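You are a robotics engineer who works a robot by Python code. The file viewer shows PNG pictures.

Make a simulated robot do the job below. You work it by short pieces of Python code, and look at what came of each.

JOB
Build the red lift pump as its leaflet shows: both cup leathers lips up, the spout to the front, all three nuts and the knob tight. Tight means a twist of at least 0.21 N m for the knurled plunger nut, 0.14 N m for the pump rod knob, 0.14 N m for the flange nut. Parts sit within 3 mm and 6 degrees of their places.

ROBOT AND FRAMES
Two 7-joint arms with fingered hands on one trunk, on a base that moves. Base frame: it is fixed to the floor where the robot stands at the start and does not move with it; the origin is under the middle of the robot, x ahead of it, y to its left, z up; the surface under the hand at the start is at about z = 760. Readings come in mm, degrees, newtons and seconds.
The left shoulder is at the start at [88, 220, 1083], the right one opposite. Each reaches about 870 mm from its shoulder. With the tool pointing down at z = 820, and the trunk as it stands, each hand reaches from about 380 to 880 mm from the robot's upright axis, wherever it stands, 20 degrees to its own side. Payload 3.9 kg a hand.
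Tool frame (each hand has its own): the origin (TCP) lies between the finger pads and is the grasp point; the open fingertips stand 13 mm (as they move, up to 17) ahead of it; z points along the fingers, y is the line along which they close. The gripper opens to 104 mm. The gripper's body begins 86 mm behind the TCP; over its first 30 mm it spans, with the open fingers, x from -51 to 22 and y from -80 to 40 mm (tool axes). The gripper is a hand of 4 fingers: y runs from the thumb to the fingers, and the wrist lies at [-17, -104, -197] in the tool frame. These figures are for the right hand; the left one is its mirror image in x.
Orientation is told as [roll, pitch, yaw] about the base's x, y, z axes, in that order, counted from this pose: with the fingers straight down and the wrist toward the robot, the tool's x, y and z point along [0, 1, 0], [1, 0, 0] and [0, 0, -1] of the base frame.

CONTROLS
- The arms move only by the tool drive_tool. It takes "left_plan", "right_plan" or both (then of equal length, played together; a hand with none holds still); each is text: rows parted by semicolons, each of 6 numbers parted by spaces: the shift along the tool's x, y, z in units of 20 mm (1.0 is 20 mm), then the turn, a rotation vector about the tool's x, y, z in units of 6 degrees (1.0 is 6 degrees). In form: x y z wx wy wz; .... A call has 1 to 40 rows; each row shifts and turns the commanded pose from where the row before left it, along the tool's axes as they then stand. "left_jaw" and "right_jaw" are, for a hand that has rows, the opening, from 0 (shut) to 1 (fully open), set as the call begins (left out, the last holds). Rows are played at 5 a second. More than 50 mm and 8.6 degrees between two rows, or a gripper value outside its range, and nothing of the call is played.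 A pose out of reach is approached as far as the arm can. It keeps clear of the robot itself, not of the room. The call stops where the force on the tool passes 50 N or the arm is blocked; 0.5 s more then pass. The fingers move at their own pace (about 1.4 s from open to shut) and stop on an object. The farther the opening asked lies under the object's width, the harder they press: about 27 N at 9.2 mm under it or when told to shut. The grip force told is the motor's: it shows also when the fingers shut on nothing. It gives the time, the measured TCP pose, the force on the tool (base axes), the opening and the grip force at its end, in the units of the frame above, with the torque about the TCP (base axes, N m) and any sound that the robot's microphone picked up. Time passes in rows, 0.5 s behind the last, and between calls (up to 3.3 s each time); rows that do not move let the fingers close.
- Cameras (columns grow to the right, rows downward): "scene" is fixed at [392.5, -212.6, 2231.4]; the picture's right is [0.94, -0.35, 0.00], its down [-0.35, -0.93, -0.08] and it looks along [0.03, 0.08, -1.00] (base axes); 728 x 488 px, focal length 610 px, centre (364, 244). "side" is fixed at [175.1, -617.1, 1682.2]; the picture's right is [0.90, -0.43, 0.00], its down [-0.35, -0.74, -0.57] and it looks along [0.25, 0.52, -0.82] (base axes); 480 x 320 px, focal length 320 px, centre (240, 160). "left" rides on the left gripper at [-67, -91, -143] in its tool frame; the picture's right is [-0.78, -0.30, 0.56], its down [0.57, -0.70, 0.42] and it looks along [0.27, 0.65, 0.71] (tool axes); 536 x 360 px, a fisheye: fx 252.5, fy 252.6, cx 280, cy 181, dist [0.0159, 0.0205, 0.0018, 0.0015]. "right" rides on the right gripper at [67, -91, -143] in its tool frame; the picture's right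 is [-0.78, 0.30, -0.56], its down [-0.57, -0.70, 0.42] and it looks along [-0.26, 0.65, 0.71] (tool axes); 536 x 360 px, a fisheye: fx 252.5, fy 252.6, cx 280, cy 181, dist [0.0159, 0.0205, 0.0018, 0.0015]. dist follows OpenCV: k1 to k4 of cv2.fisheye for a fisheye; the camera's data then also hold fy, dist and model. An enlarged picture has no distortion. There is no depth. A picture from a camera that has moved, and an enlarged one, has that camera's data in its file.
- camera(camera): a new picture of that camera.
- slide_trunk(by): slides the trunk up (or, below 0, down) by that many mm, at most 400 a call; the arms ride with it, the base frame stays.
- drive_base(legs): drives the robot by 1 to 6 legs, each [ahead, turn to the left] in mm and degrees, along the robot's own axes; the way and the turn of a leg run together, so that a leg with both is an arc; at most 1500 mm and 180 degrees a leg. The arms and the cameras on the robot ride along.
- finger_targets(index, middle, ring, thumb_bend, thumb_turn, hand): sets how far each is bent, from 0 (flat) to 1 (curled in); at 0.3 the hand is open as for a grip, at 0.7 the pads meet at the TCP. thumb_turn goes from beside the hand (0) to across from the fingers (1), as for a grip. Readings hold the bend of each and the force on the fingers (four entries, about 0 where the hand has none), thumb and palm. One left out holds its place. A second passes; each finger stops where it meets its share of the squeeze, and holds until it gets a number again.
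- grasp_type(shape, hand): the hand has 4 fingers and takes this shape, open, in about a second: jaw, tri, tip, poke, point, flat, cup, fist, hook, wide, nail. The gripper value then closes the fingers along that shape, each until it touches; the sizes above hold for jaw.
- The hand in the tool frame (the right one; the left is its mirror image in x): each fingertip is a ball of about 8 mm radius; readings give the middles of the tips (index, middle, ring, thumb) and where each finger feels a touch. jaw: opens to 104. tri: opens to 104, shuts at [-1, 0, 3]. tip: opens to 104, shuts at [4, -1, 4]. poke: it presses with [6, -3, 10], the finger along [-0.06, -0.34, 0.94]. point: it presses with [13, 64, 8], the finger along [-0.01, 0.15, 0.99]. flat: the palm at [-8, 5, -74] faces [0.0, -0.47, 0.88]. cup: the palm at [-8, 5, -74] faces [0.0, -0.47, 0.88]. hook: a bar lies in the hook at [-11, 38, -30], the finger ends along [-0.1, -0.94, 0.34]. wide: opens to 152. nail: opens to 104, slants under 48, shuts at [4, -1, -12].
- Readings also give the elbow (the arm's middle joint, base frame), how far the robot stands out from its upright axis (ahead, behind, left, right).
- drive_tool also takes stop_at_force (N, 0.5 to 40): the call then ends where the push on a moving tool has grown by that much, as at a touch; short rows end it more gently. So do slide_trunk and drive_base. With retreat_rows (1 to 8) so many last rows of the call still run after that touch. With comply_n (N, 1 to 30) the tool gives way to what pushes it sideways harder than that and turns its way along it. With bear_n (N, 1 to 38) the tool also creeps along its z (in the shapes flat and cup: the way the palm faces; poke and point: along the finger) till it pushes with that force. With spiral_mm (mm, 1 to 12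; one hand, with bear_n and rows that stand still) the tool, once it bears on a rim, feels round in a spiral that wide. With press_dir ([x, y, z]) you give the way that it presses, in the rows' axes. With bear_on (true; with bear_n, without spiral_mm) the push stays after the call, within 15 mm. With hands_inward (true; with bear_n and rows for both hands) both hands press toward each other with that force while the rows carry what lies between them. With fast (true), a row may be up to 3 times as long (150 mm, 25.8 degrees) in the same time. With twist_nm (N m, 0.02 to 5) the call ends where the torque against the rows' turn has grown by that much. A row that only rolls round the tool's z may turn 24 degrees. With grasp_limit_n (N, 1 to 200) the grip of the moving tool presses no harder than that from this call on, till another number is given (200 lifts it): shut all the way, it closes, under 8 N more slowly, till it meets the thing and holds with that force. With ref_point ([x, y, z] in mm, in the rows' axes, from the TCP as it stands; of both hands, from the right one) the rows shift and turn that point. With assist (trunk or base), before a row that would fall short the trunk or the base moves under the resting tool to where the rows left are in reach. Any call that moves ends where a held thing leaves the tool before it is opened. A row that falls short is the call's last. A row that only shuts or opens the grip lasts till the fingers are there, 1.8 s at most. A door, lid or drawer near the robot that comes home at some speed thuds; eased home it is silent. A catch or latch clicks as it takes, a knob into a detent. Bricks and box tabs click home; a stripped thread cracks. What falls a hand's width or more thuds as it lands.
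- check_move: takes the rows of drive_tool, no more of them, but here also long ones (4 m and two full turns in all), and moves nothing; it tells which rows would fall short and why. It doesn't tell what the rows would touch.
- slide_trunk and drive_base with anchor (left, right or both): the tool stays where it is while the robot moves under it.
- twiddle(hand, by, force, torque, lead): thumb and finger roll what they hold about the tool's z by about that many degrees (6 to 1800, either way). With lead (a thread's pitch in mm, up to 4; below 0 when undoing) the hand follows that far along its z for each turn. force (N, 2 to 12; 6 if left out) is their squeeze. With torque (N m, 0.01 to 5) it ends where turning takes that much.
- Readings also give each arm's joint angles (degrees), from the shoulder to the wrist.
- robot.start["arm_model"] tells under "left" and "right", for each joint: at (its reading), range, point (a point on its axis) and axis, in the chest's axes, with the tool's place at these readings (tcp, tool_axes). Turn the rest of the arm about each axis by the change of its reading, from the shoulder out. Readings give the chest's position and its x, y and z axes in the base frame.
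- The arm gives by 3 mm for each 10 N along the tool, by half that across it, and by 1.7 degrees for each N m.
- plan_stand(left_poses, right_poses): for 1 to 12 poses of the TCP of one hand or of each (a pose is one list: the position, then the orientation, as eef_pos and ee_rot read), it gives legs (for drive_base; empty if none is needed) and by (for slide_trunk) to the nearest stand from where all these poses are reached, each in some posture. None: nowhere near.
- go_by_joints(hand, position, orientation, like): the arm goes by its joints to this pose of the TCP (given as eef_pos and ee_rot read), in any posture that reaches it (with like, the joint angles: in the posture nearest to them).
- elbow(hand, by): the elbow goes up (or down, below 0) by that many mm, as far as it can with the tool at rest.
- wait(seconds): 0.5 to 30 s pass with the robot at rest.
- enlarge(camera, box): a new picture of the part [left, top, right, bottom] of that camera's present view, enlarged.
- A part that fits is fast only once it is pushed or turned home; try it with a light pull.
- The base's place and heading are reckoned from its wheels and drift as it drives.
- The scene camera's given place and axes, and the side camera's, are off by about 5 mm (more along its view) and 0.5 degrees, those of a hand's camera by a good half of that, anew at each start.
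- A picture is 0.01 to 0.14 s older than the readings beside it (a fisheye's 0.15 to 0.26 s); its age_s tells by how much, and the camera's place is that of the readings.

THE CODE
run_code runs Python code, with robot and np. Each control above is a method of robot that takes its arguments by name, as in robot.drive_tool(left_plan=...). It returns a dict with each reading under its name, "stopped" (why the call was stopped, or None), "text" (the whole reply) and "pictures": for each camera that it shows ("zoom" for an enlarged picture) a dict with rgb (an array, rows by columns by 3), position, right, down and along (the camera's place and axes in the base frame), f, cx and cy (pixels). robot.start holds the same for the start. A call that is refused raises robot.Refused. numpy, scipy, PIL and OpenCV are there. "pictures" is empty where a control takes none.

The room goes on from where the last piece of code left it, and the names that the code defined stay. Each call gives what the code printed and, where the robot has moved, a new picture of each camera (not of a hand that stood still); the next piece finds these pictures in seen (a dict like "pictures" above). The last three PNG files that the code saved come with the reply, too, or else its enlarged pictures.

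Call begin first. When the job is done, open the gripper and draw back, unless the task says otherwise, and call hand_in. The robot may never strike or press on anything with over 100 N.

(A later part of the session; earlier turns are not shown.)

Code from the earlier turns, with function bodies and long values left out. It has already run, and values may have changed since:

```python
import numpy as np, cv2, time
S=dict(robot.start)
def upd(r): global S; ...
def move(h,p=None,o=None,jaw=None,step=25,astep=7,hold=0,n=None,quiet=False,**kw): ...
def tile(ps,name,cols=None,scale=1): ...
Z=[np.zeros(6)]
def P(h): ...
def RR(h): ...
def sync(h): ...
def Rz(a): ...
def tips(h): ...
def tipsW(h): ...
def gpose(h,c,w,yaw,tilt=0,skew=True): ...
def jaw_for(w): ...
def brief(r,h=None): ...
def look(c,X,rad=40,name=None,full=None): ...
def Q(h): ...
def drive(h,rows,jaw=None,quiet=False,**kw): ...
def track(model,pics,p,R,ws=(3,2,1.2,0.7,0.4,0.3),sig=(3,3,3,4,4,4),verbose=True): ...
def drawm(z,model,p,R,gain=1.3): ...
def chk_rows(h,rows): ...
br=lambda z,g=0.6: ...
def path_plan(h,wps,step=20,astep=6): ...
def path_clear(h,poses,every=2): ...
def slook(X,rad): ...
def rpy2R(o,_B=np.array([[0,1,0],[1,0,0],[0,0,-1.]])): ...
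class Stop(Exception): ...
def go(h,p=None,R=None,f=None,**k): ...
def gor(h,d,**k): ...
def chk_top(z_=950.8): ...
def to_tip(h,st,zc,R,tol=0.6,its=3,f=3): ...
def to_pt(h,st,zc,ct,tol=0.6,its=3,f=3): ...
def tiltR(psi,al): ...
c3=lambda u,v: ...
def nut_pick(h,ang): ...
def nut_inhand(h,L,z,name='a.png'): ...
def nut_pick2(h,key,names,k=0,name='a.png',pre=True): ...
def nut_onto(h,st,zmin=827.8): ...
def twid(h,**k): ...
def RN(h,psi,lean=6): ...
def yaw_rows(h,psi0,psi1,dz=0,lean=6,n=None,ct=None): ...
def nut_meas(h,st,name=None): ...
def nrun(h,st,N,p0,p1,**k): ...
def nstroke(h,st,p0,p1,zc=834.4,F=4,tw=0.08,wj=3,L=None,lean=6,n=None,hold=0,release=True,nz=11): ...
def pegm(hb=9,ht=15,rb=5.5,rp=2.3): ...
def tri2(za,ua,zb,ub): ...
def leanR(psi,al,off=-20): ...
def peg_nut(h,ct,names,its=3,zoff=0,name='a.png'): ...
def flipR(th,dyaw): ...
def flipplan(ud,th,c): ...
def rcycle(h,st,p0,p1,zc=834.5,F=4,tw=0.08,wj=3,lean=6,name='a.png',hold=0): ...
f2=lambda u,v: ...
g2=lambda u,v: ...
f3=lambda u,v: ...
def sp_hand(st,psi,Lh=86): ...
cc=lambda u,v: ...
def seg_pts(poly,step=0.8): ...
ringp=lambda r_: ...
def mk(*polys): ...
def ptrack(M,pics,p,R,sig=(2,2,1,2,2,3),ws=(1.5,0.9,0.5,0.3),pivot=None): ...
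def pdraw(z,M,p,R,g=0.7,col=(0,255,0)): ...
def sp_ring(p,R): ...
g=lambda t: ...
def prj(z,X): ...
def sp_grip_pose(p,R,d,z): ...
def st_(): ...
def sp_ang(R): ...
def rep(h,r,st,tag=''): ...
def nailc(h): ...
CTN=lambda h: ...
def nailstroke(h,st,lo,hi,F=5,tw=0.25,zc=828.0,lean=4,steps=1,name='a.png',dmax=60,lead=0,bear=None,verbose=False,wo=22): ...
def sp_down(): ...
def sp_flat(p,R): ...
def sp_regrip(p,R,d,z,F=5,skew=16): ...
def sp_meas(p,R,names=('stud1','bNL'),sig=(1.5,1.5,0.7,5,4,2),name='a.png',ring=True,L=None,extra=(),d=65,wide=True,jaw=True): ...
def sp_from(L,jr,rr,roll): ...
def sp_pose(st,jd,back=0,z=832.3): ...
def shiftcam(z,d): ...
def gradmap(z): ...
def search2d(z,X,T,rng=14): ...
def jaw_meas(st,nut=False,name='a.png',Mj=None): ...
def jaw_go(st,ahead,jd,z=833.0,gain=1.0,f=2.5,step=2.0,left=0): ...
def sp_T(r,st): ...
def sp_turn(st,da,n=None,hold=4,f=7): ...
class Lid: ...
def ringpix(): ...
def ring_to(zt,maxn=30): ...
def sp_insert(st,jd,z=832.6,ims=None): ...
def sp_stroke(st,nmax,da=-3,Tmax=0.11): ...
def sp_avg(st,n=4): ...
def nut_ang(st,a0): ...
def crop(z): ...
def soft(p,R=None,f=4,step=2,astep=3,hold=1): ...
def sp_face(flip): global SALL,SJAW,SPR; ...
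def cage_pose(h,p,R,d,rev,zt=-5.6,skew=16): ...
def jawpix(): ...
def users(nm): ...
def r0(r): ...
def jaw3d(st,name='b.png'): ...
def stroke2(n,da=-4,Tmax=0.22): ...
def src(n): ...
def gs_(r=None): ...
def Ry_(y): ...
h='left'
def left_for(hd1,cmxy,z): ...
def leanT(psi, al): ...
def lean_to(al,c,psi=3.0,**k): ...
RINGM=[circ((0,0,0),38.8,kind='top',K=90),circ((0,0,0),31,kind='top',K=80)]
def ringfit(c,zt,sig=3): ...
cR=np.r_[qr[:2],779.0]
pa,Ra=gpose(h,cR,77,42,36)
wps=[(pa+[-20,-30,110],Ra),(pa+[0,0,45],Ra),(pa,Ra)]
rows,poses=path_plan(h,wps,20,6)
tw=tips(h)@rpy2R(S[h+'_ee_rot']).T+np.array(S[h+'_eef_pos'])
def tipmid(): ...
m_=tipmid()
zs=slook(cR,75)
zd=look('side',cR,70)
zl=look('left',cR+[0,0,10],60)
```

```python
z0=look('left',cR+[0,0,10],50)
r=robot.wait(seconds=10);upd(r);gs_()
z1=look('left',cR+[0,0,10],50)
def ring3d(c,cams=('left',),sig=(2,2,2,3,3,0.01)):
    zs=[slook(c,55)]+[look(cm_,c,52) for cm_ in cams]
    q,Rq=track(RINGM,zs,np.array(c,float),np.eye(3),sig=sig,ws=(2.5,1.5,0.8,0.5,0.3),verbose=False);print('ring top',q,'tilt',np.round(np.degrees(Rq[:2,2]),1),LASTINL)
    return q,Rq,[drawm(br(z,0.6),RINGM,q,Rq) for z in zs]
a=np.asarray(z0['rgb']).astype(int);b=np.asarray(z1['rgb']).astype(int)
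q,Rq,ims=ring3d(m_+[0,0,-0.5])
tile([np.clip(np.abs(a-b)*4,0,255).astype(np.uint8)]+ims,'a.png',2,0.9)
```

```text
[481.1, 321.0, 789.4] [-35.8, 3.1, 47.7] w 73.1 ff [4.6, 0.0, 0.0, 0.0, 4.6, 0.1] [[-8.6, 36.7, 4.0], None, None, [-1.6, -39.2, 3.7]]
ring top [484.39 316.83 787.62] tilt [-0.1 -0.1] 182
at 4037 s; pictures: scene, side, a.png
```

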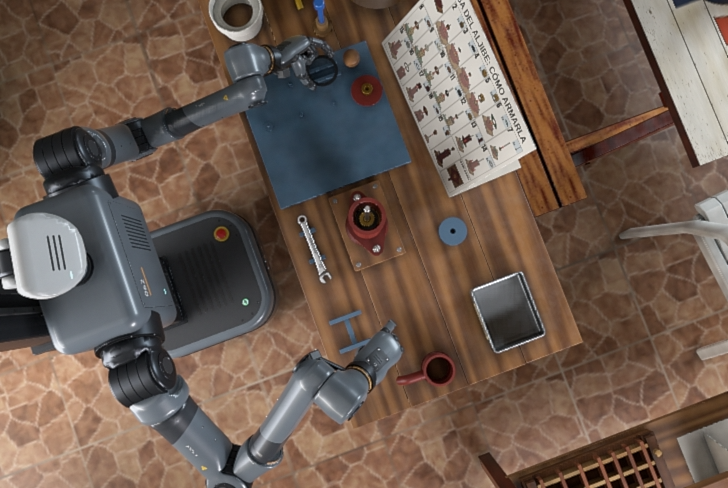

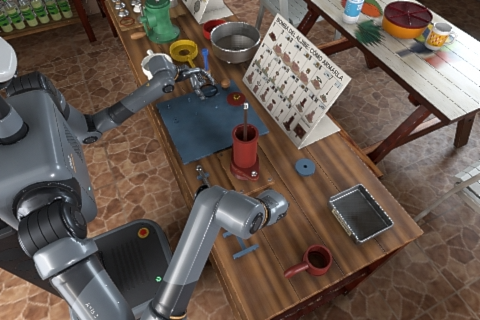

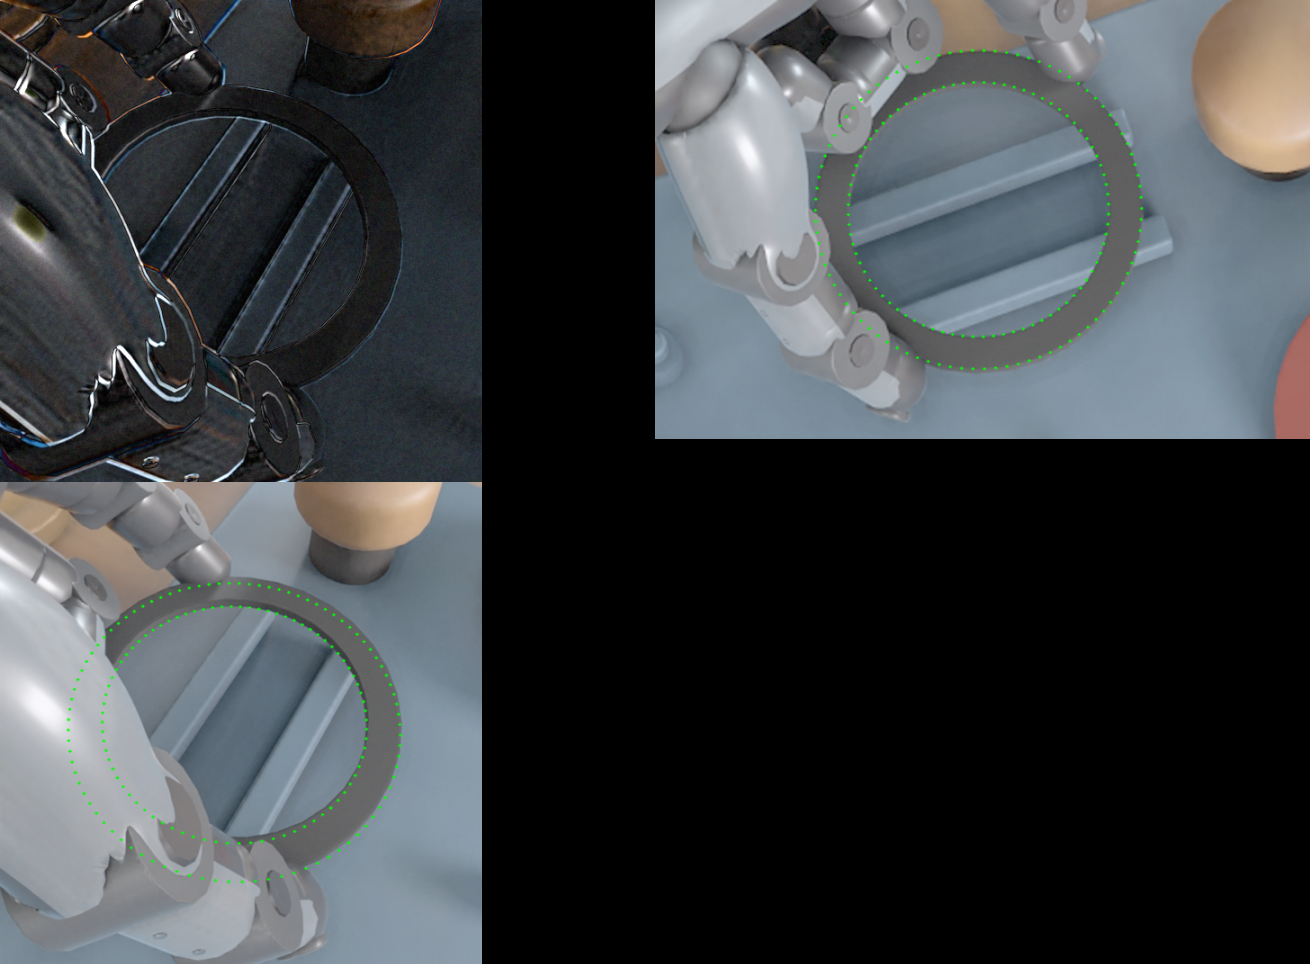

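```python
pS=np.array(S[h+'_eef_pos']);RS=rpy2R(S[h+'_ee_rot'])
aR=RS.T@(np.array([484.4,317.0,789.5])-pS);RbR=RR(h)
def ringpose(c,yaw):
    R=Rz(yaw-42)@RbR;return np.array(c,float)-R@aR,R
AXT=np.array([455.07,-73.5,950.8])
wps=[ringpose((480,305,860),42),ringpose((465,230,960),28),ringpose((450,150,1060),8),ringpose((455,20,1103),-10),ringpose((455,-73.5,1103),-15)]
rows,poses=path_plan(h,wps,15,3.5);print(len(rows));path_clear(h,poses,6)
r=drive(h,rows+Z,quiet=True) if len(rows)<40 else None
if r is None:
    drive(h,rows[:20],quiet=True);r=drive(h,rows[20:]+Z,quiet=True)
gs_()
c=np.array([455,-73.5,1100.])
zs=slook(c,70);zd=look('side',c,80);zl=look('left',c,60)
tile([br(zs,0.8),br(zd,0.8),br(zl,0.7)],'a.png',2,0.95)
```

```text
40
0 [  6.  18.   1. 114.   8. -74.  68.] 0.0 [(34, 'palm', 'bottle'), (61, 'palm', 'table')]
6 [ 13.  20.   2. 121.  12. -87.  68.] 0.0 [(64, 'palm', 'bottle'), (133, 'fore', 'table')]
12 [ 22.  21.   2. 126.  19. -98.  66.] 0.0 [(130, 'upper', 'table'), (132, 'palm', 'bottle')]
18 [  34.   21.    2.  125.   30. -107.   63.] 0.0 [(100, 'upper', 'table'), (116, 'fore', 'table')]
24 [  45.   19.    1.  121.   39. -112.   61.] 0.0 [(101, 'upper', 'table'), (117, 'fore', 'table')]
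30 [  54.   15.   -4.  113.   42. -110.   60.] 0.0 [(118, 'upper', 'table'), (134, 'fore', 'table')]
36 [  60.   10.  -10.  106.   42. -106.   60.] 0.0 [(99, 'palm', 'rod'), (135, 'upper', 'table')]
39 [  63.    8.  -13.  102.   41. -103.   61.] 0.0 [(72, 'palm', 'rod'), (114, 'neck', 'rod')]
    [456.9, -69.1, 1103.4] [-35.8, 3.1, -9.1] w 73.1 ff [4.4, 0.1, 0.0, 0.0, 4.5, 0.0] [[-9.0, 37.3, 4.2], None, None, [-1.2, -39.2, 3.3]]
at 4046 s; pictures: scene, left, side, a.png
```

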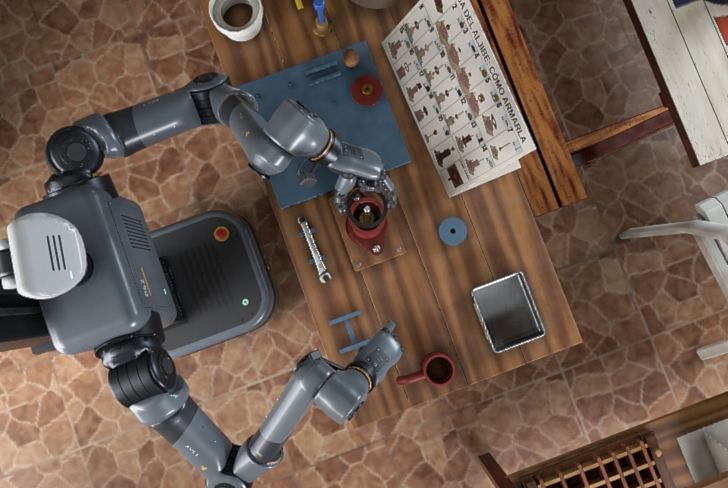

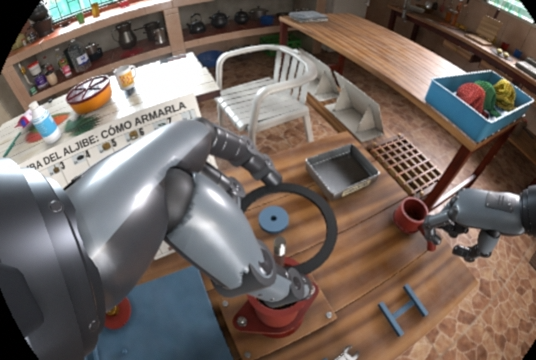

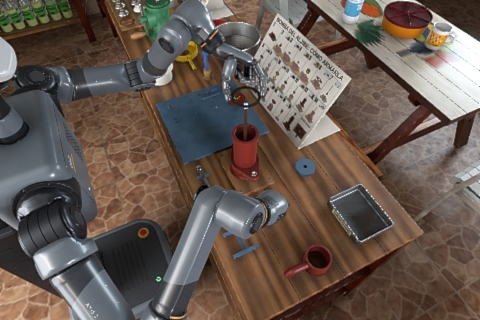

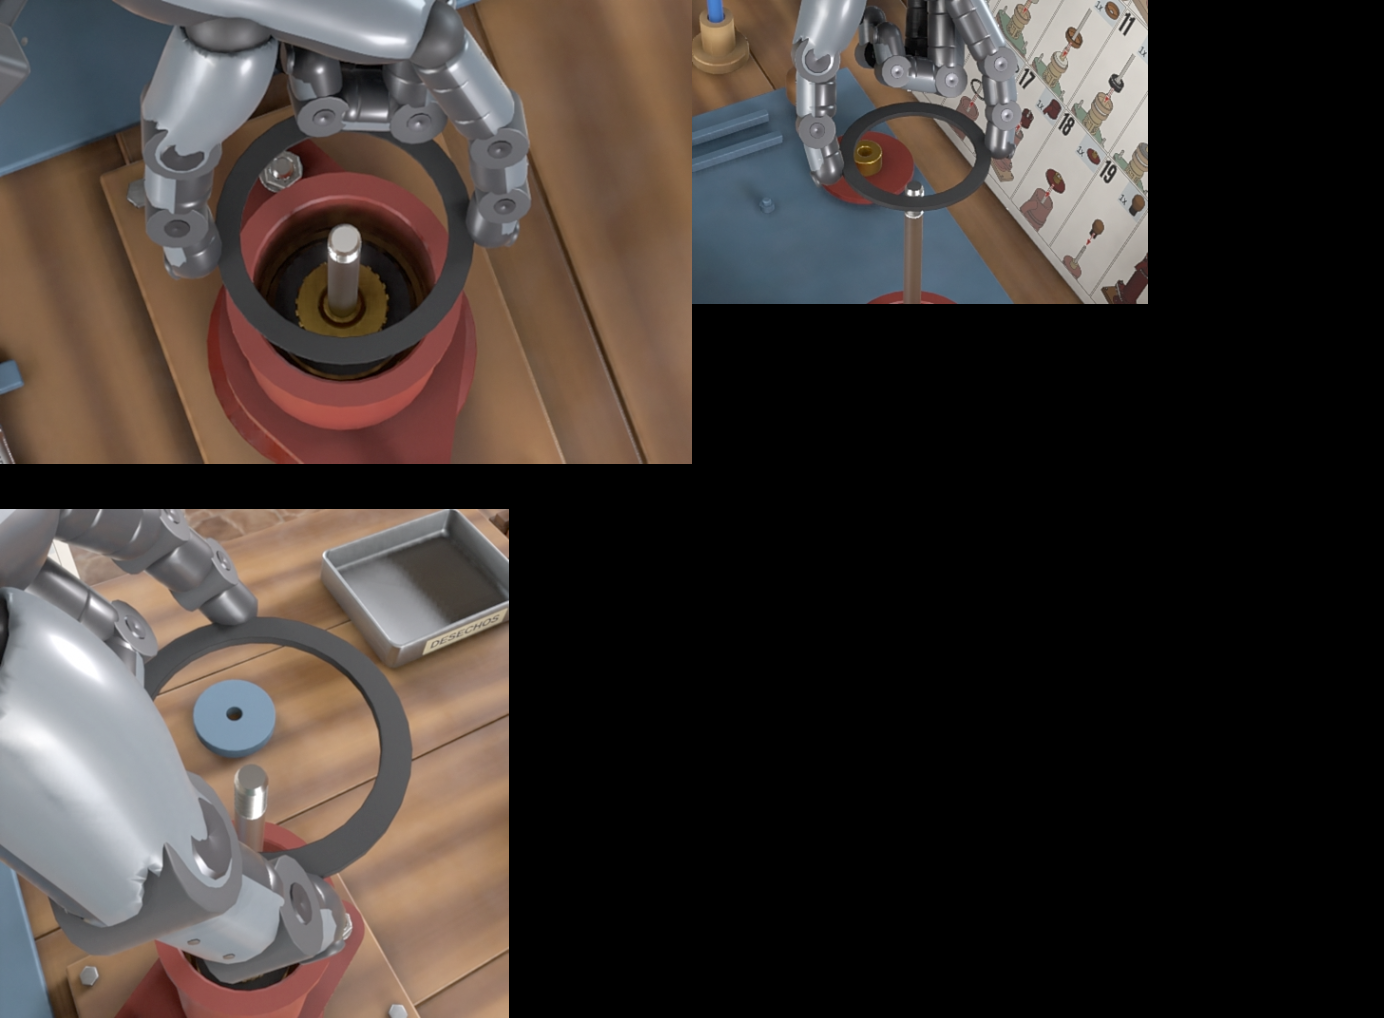

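```python
p_,R_=ringpose((455.07,-73.5,964),-15)
go(h,p_+[0,0,30],R_,step=12,hold=0,f=4);go(h,p_,R_,step=4,hold=2,f=3)
zt=(np.array(S[h+'_eef_pos'])+rpy2R(S[h+'_ee_rot'])@aR);print(zt)
qr,im=ringfit(zt,zt[2],sig=2)
zd=look('side',AXT+[0,0,5],60);zr=look('right',AXT+[0,0,5],55)
tile([im,br(zd,0.8),br(zr,0.7)],'a.png',2,0.95)
```

```text
L pos [455.1 -68.2 994.5] rot [-35.8   2.9  -9.6] F [0.4 0.5 0.1] T [-0.02  0.02  0.02] w 73.0 gf 5.2 t 4050.8
   touch [[-8.7, 38.2, 4.2], None, None, [-0.5, -39.0, 3.4]] ff [4.4, 0.1, 0.0, 0.1, 4.4]
  extra {'stops so far': '2, the hardest at 74 N'}
L pos [457.7 -68.9 963.4] rot [-35.8   2.9  -9.5] F [0.04 0.28 0.28] T [ 0.   -0.01  0.  ] w 73.0 gf 4.3 t 4052.9
   touch [[-8.7, 38.3, 4.5], None, None, [-0.6, -39.1, 3.6]] ff [4.3, 0.0, 0.0, 0.1, 4.4]
  extra {'stops so far': '2, the hardest at 74 N'}
[456.13 -73.84 963.5 ]
ring [455.41 -74.06 963.49] 110
Traceback (most recent call last):
  File "code535", line 6, in <module>
    tile([im,br(zd,0.8),br(zr,0.7)],'a.png',2,0.95)
                        ~~^^^^^^^^
  File "code215", line 8, in <lambda>
    br=lambda z,g=0.6:dict(z,rgb=(255*(np.asarray(z['rgb'])/255.)**g).astype(np.uint8))
                                                  ~^^^^^^^
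TypeError: 'NoneType' object is not subscriptable
at 4053 s; pictures: scene, left, side, 10443_zoom.png, 10445_zoom.png
```

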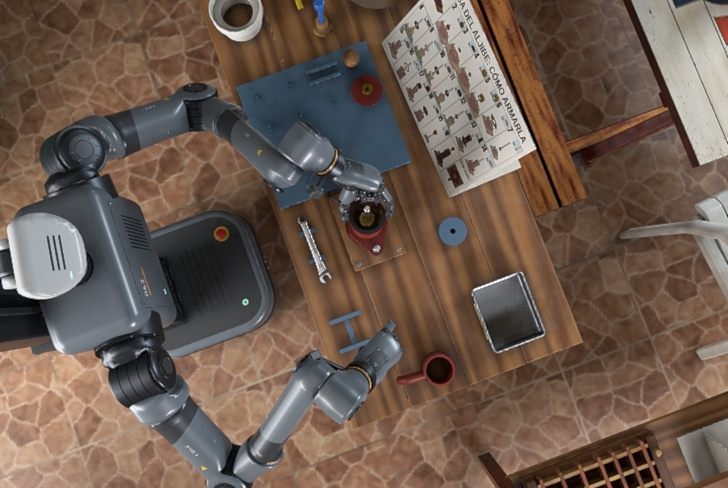

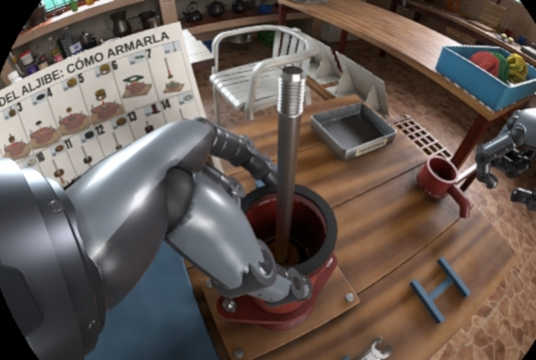

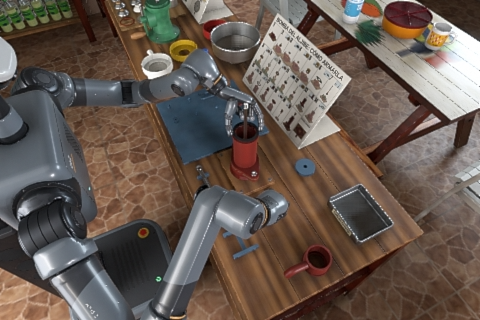

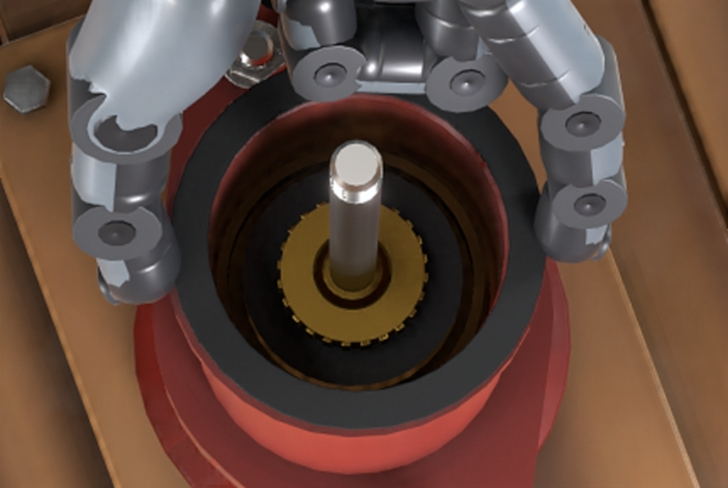

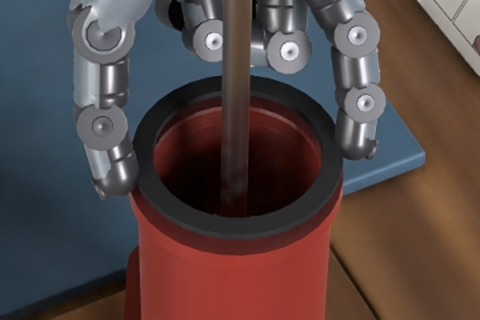

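```python
try: go(h,P(h)+[-0.2,0.4,-10.5],step=1.2,hold=2,f=2.0)
except Stop as e: sync(h)
gs_();tipmid()
zt=(np.array(S[h+'_eef_pos'])+rpy2R(S[h+'_ee_rot'])@aR);print(zt)
qr,im=ringfit(zt,zt[2],sig=2)
zd=look('side',AXT+[0,0,5],55);zl=look('left',AXT+[0,0,5],55)
tile([im,br(zd,0.8),br(zl,0.7)],'a.png',2,0.95)
```

```text
L pos [455.7 -66.5 963.1] rot [-36.3   2.4  -9.6] F [ 0.09  3.88 15.21] T [-0.31 -0.06 -0.04] w 57.5 gf 0.0 t 4056.1
  extra {'stops so far': '2, the hardest at 74 N'}
    [455.7, -66.5, 963.1] [-36.3, 2.4, -9.6] w 57.5 ff [0.0, 0.0, 0.1, 0.1, 0.0, 0.0] [[-8.6, 37.7, 3.6], None, None, [-1.1, -39.5, 3.4]]
tips [[489.5, -82.6, 964.7], [417.6, -61.4, 963.4]] mid [453.5 -72.  964. ]
[454.12 -71.44 963.24]
ring [454.53 -74.06 963.24] 44
at 4057 s; pictures: scene, left, side, a.png
```

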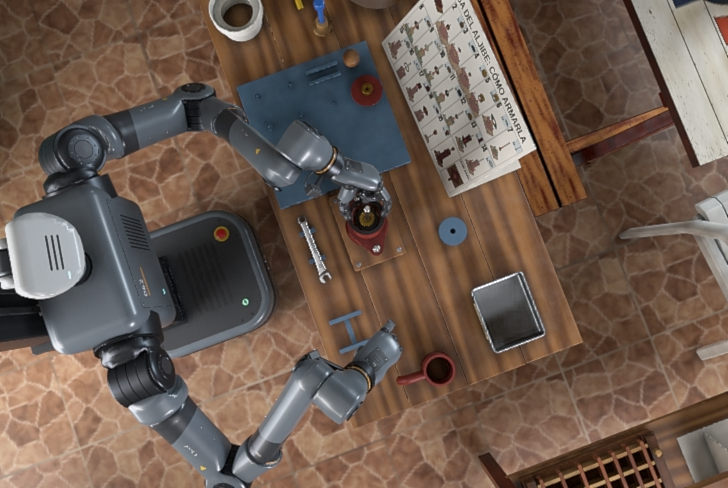

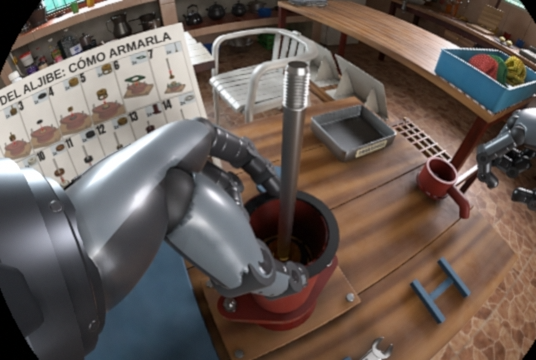

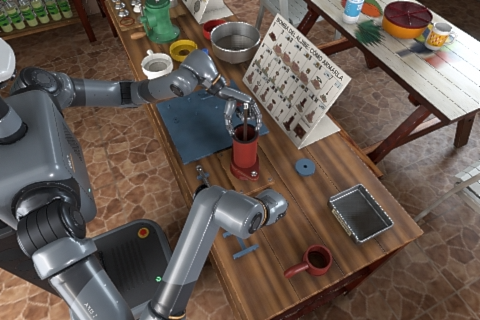

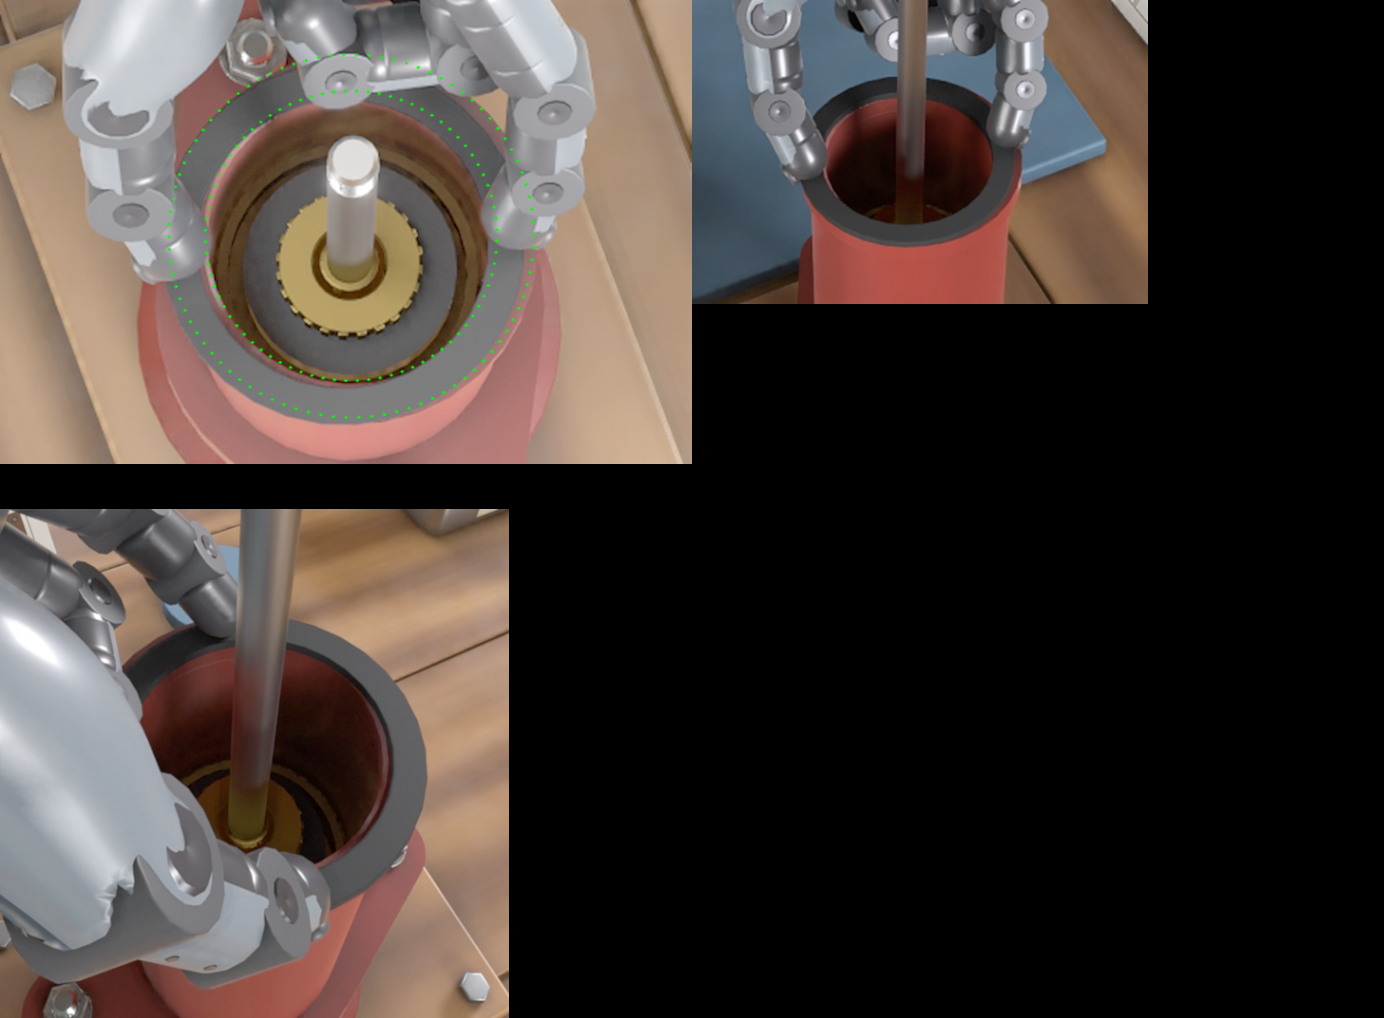

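```python
print(P(h),S[h+'_eef_pos'])
r=move(h,P(h)+[0,0,22],None,step=4,hold=1,quiet=True);brief(r,h)
r=drive(h,Z*4,jaw=jaw_for(92),grasp_limit_n=200,quiet=True)
gor(h,(0,10,20),step=6,hold=0,f=6)
go(h,P(h)+[0,110,40],step=15,hold=1)
qr,im=ringfit(AXT,953.6,sig=2)
chk_top()
zd=look('side',AXT+[0,0,5],55);zl=look('left',AXT+[0,0,0],50)
tile([im,br(zd,0.8),br(zl,0.7)],'a.png',2,0.95)
```

```text
[455.7 -66.5 963.1] [455.6, -66.6, 963.0]
L pos [455.7 -69.  968.1] rot [-35.8   2.9  -9.6] F [ 0.2 -0.3  0.1] T [-0.01  0.02  0.  ] w 59.0 gf 0.0 t 4058.0
  STOPPED: stopped in row 6 (left hand): the held thing left the tool; the commanded pose is now the measured one
  extra {'stops so far': '2, the hardest at 74 N'}
L pos [455.7 -69.  968.1] rot [-35.8   2.9  -9.6] F [ 0.2 -0.3  0.1] T [-0.01  0.02  0.  ] w 59.0 gf 0.0 t 4058.0
  STOPPED: stopped in row 6 (left hand): the held thing left the tool; the commanded pose is now the measured one
  extra {'stops so far': '2, the hardest at 74 N'}
L pos [455.7 -58.9 987.7] rot [-35.8   2.9  -9.6] F [-0.9 -0.5  0.3] T [-0.01 -0.01 -0.01] w 90.1 gf 0.0 t 4060.8
  extra {'stops so far': '2, the hardest at 74 N'}
L pos [ 457.8   50.5 1027.1] rot [-35.9   3.   -9.6] F [-0.1  0.1  0.9] T [0.01 0.02 0.  ] w 90.1 gf 0.2 t 4062.8
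  extra {'stops so far': '2, the hardest at 74 N'}
ring [452.69 -73.98 953.62] 130
top [454.96 -73.33 950.81] 84
rod [ 454.35  -73.56 1078.5 ] 12
at 4063 s; pictures: scene, left, side, a.png
```

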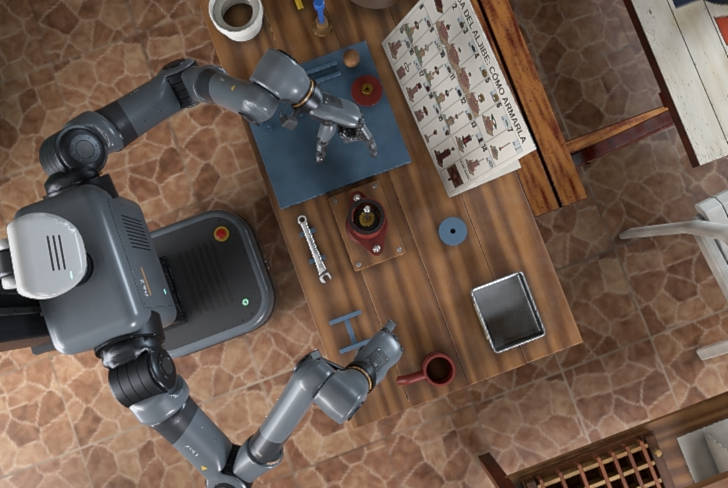

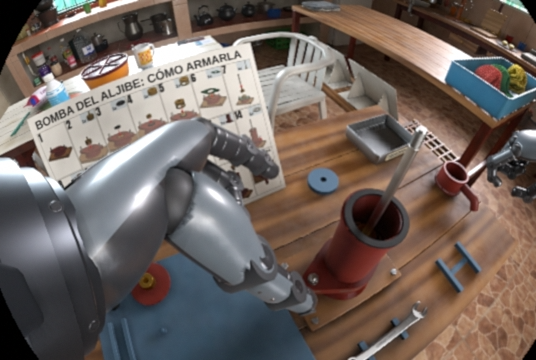

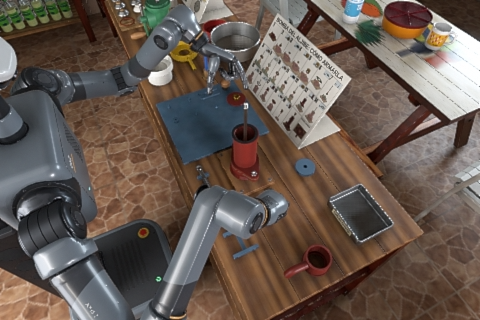

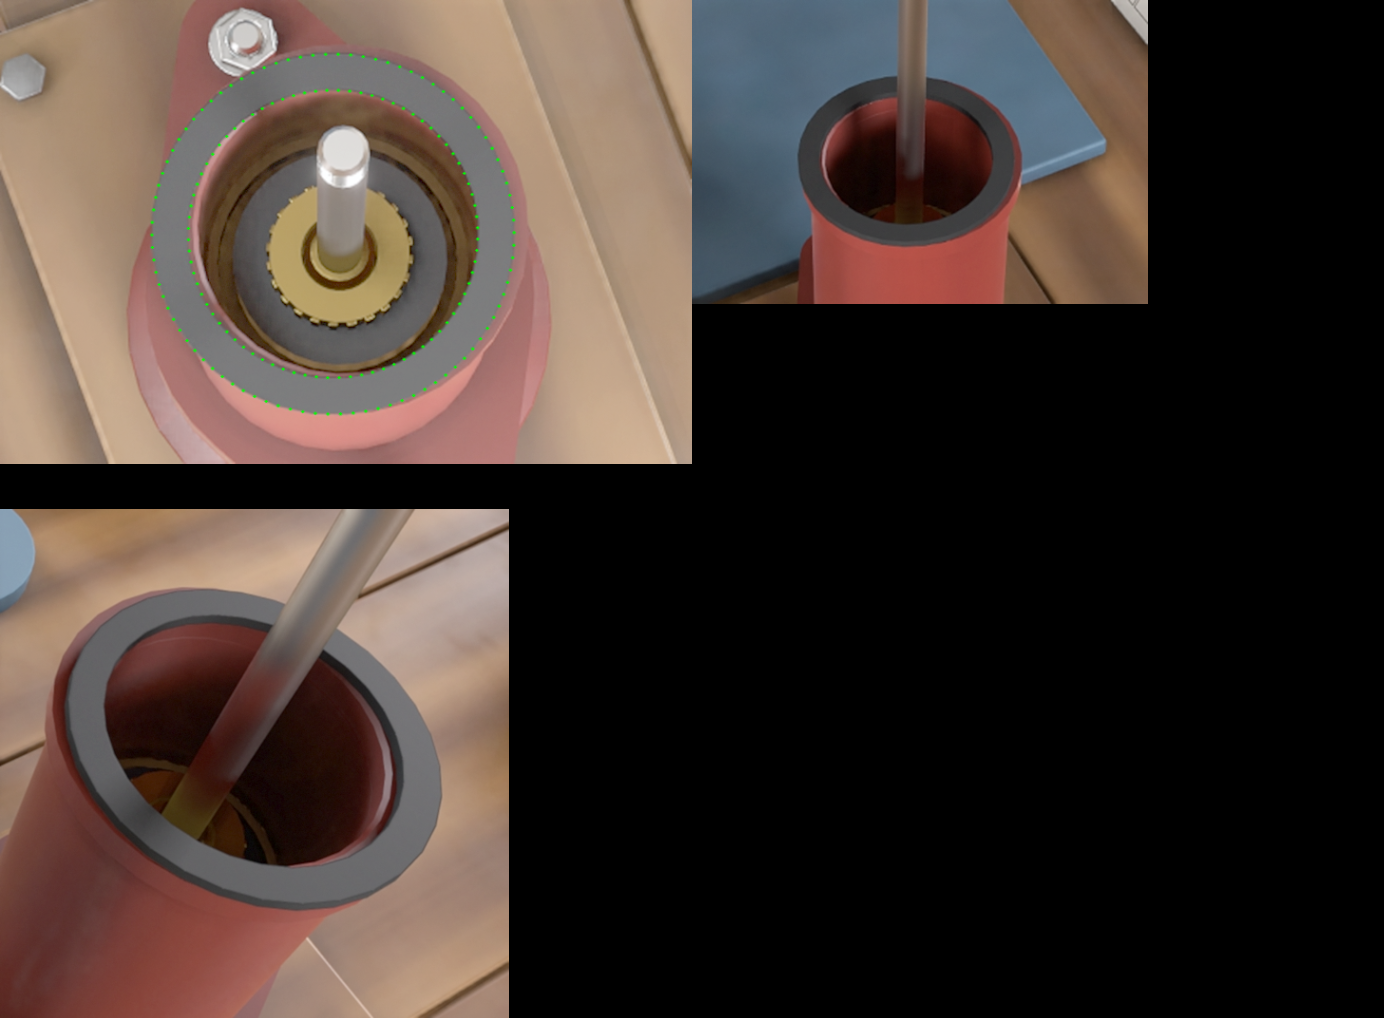

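```python
r=drive(h,Z*4,jaw=jaw_for(102),grasp_limit_n=200,quiet=True);tb=tips(h)[3];print(tb)
_,Rn=gpose(h,AXT,100,14,38)
un=np.array([np.cos(np.radians(15)),np.sin(np.radians(15)),0])
def thumb_at(rad,z): return np.r_[AXT[:2],z]-un*rad-Rn@tb
pn=thumb_at(54,954.3);side=Rz(90)@un
print(tips(h)@Rn.T+pn-np.r_[AXT[:2],0])
wps=[(pn+side*70+[0,0,40],Rn),(pn+[0,0,25],Rn),(pn,Rn)]
rows,poses=path_plan(h,wps,15,5);path_clear(h,poses,3);print(chk_rows(h,rows))
go(h,wps[0][0],Rn,step=15,hold=0);go(h,wps[1][0],Rn,step=8,hold=0,f=4);go(h,pn,Rn,step=3,hold=2,f=3)
tw=tips(h)@rpy2R(S[h+'_ee_rot']).T+np.array(S[h+'_eef_pos']);print(tw-np.r_[AXT[:2],0])
qr,im=ringfit(qr,953.6,sig=1);zd=look('side',AXT+[0,0,5],65)
tile([br(slook(AXT,65),0.7),br(zd,0.8)],'a.png',2,0.95)
```

```text
[  0.3 -58.5   1.5]
[[ 60.56  12.9  954.62]
 [ -9.61  39.67 981.73]
 [-20.19  57.18 977.28]
 [-52.16 -13.98 954.3 ]]
0 [ 44.  32. -16. 118.  55. -90.  64.] 0.0 [(122, 'upper', 'table'), (137, 'palm', 'rod')]
3 [ 42.  30. -24. 124.  38. -92.  81.] 0.0 [(111, 'upper', 'table'), (115, 'palm', 'rod')]
6 [ 44.  26. -33. 123.  26. -94.  93.] 0.0 [(86, 'palm', 'rod'), (97, 'palm', 'cyl')]
9 [ 47.  22. -38. 117.  22. -92.  96.] 0.0 [(45, 'palm', 'rod'), (66, 'palm', 'cyl')]
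12 [ 46.  21. -41. 115.  19. -89.  97.] 0.0 [(31, 'palm', 'rod'), (35, 'palm', 'cyl')]
every row is in reach
left fingertips at the last pose, as now bent (base frame): [[515.0, -61.0, 956.0], [445.0, -34.0, 982.0], [434.0, -16.0, 978.0], [402.0, -88.0, 955.0]]
L pos [438.9  -1.1 992.4] rot [-38.1   2.8  18.4] F [0.3 0.  0.5] T [-0.02  0.   -0.04] w 98.1 gf 0.0 t 4070.6
  extra {'stops so far': '2, the hardest at 74 N'}
L pos [458.6 -67.1 977.8] rot [-38.1   2.7  18.3] F [-0.5 -0.2 -0.2] T [-0.01 -0.04  0.07] w 98.1 gf 0.1 t 4073.9
  extra {'stops so far': '2, the hardest at 74 N'}
L pos [457.8 -68.4 954. ] rot [-37.7   2.4  18.2] F [0.22 0.11 0.39] T [-0.01 -0.01 -0.02] w 98.1 gf 0.0 t 4076.2
  extra {'stops so far': '2, the hardest at 74 N'}
[[ 60.18  12.62 955.79]
 [ -9.95  39.52 982.87]
 [-20.45  57.1  978.49]
 [-52.64 -13.82 955.08]]
ring [452.72 -74.   953.62] 97
at 4077 s; pictures: scene, left, side, a.png
```

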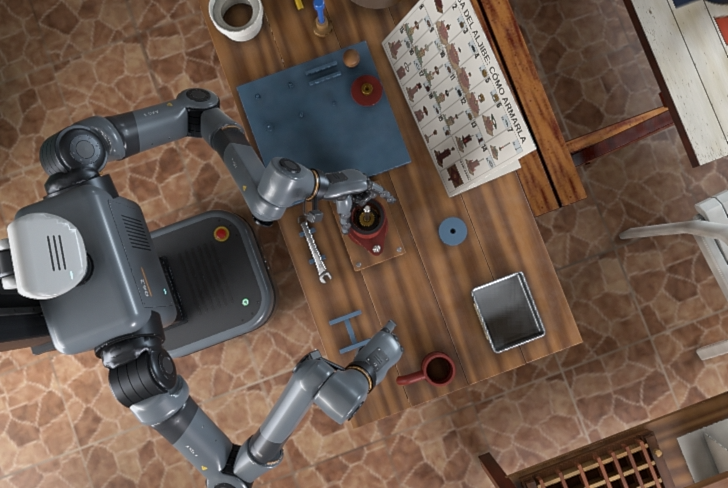

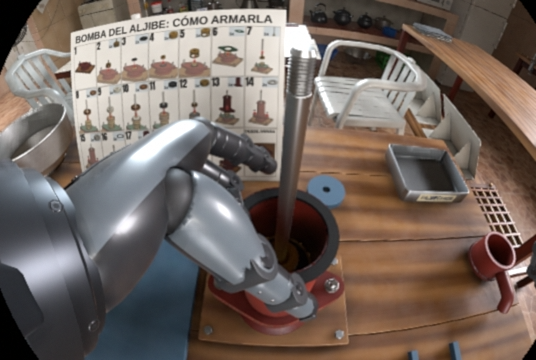

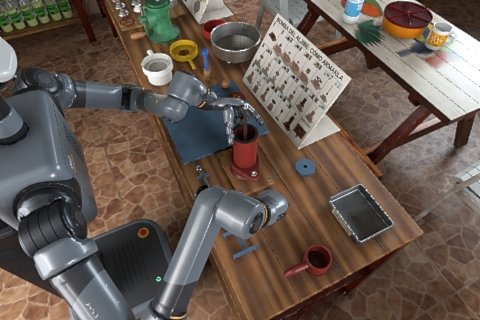

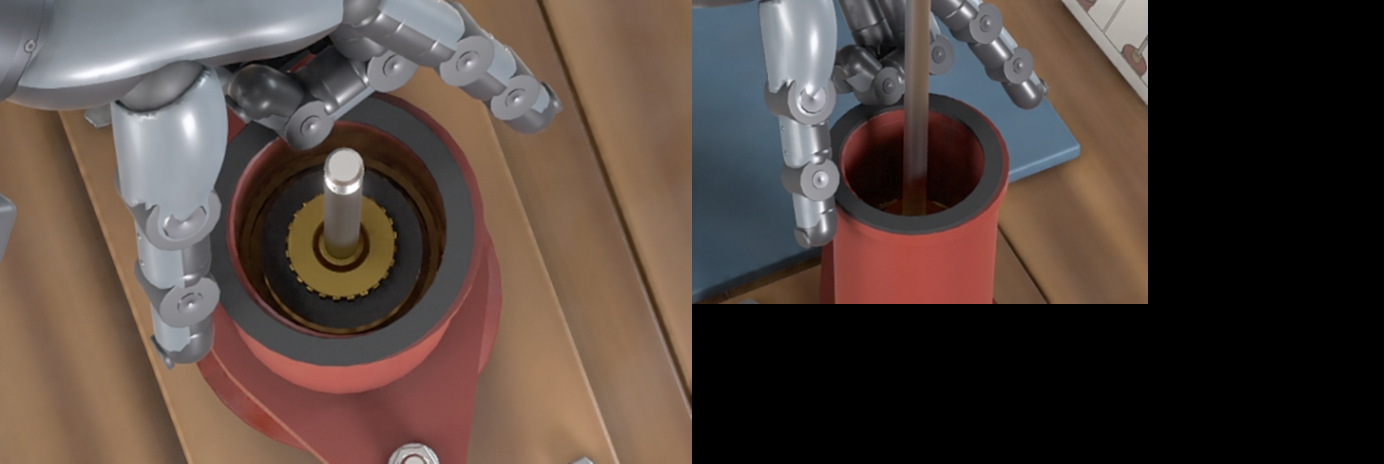

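```python
tgt=np.array([455.0,-73.4])
gor(h,un*3,step=1,hold=1,f=2)
for i in range(8):
    try: r=move(h,P(h)+un*0.9,None,step=1,hold=1,quiet=True,stop_at_force=2)
    except Stop as e: sync(h);print(e)
    qr,im=ringfit(qr,953.6,sig=1.2)
    tw=tips(h)@rpy2R(S[h+'_ee_rot']).T+np.array(S[h+'_eef_pos'])
    print('  thumb r %.1f z %.1f'%(np.linalg.norm(tw[3,:2]-tgt),tw[3,2]),'F',r[h+'_contact_force'],r[h+'_finger forces'][4],'left to go',np.round(tgt-qr[:2],2))
    if r['stopped']: sync(h);break
    if (tgt-qr[:2])@un[:2]<0.55: break
gor(h,-un*5,step=1.5,hold=1)
qr,im=ringfit(qr,953.6,sig=1.2)
tile([im],'a.png',1,1.2)
```

```text
L pos [459.6 -66.6 953.4] rot [-37.7   2.4  18.2] F [-0.4 -0.8 -0.3] T [-0.01  0.01  0.01] w 98.1 gf 0.0 t 4077.9
  extra {'stops so far': '2, the hardest at 74 N'}
ring [453.13 -74.15 953.62] 104
  thumb r 51.2 z 953.2 F [0.7, -0.3, 0.0] 0.0 left to go [1.87 0.75]
ring [453.14 -74.15 953.62] 103
  thumb r 51.2 z 953.2 F [0.1, 0.5, 0.3] 0.0 left to go [1.86 0.75]
ring [454.85 -74.29 953.62] 75
  thumb r 49.4 z 954.6 F [0.8, -0.3, -0.3] 0.0 left to go [0.15 0.89]
L pos [459.6 -68.1 952.8] rot [-37.7   2.4  18.2] F [ 0.6 -0.1  0. ] T [0.   0.03 0.01] w 98.0 gf 0.0 t 4082.7
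  extra {'stops so far': '2, the hardest at 74 N'}
ring [454.88 -74.06 953.6 ] 67
at 4083 s; pictures: scene, side, a.png
```

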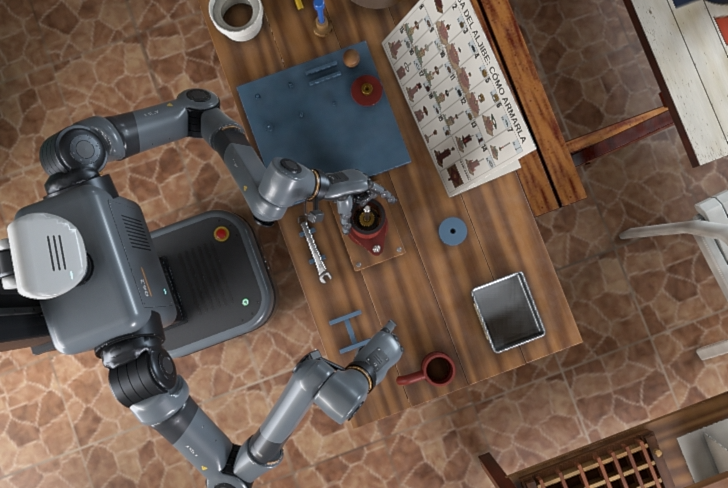

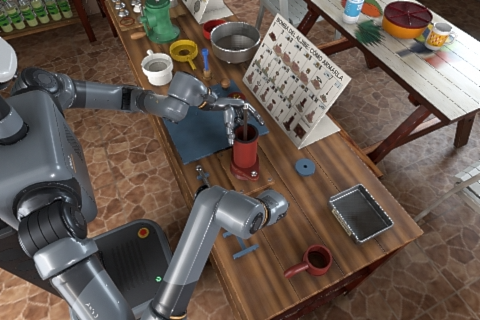

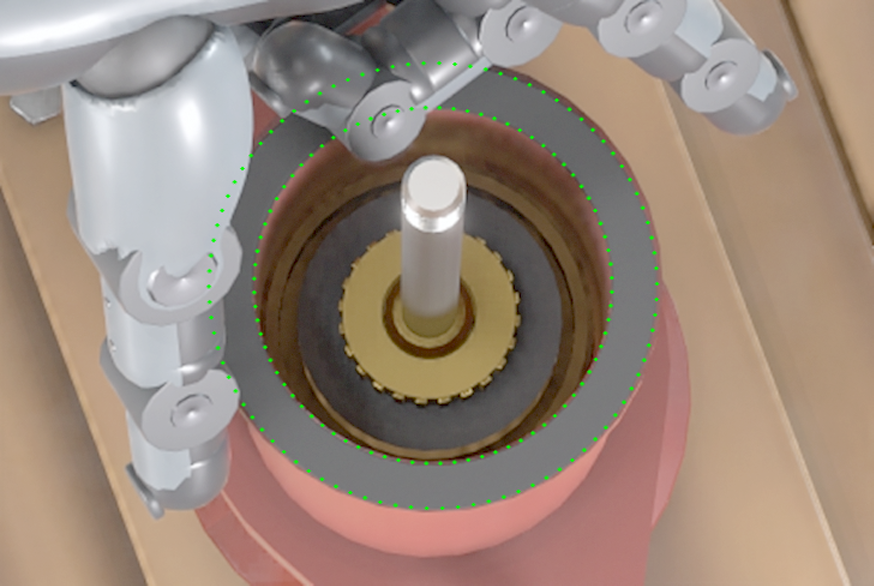

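```python
gor(h,-un*1+[0,0,28],step=4,hold=0,f=4)
go(h,P(h)+side*80+[0,0,20],step=12,hold=0,f=6)
go(h,np.array([400,200,1000.]),tiltR(0,0),step=20,hold=1)
qr,im=ringfit(qr,953.6,sig=1.2)
h='right'
HD=np.array([493.5,-450.7,785.])
zr=look('right',HD+[-25,0,0],75);zd=look('side',HD+[-25,0,0],80)
tile([im,br(zr,0.7),br(zd,0.7)],'a.png',2,1)
print(Q('right'),P('right'))
```

```text
L pos [457.7 -66.7 980.4] rot [-37.7   2.4  18.2] F [ 0.5 -0.5 -0.3] T [-0.01 -0.01 -0.04] w 98.0 gf 0.1 t 4085.2
  extra {'stops so far': '2, the hardest at 74 N'}
L pos [ 437.1   11.1 1002.2] rot [-37.7   2.4  18.2] F [-0.1 -0.2 -0.1] T [ 0.   -0.02  0.02] w 98.0 gf 0.1 t 4089.0
  extra {'stops so far': '2, the hardest at 74 N'}
L pos [400.3 199.2 999.7] rot [0.  0.2 0.1] F [-0.2 -0.8  0.1] T [0.   0.01 0.03] w 98.0 gf 0.0 t 4091.6
  extra {'stops so far': '2, the hardest at 74 N'}
ring [454.78 -74.31 953.62] 94
[  8.8  60.6  12.2 128.3  68.2 -87.7  13.2] [ 380.39 -330.42  939.34]
at 4092 s; pictures: scene, left, side, a.png
```

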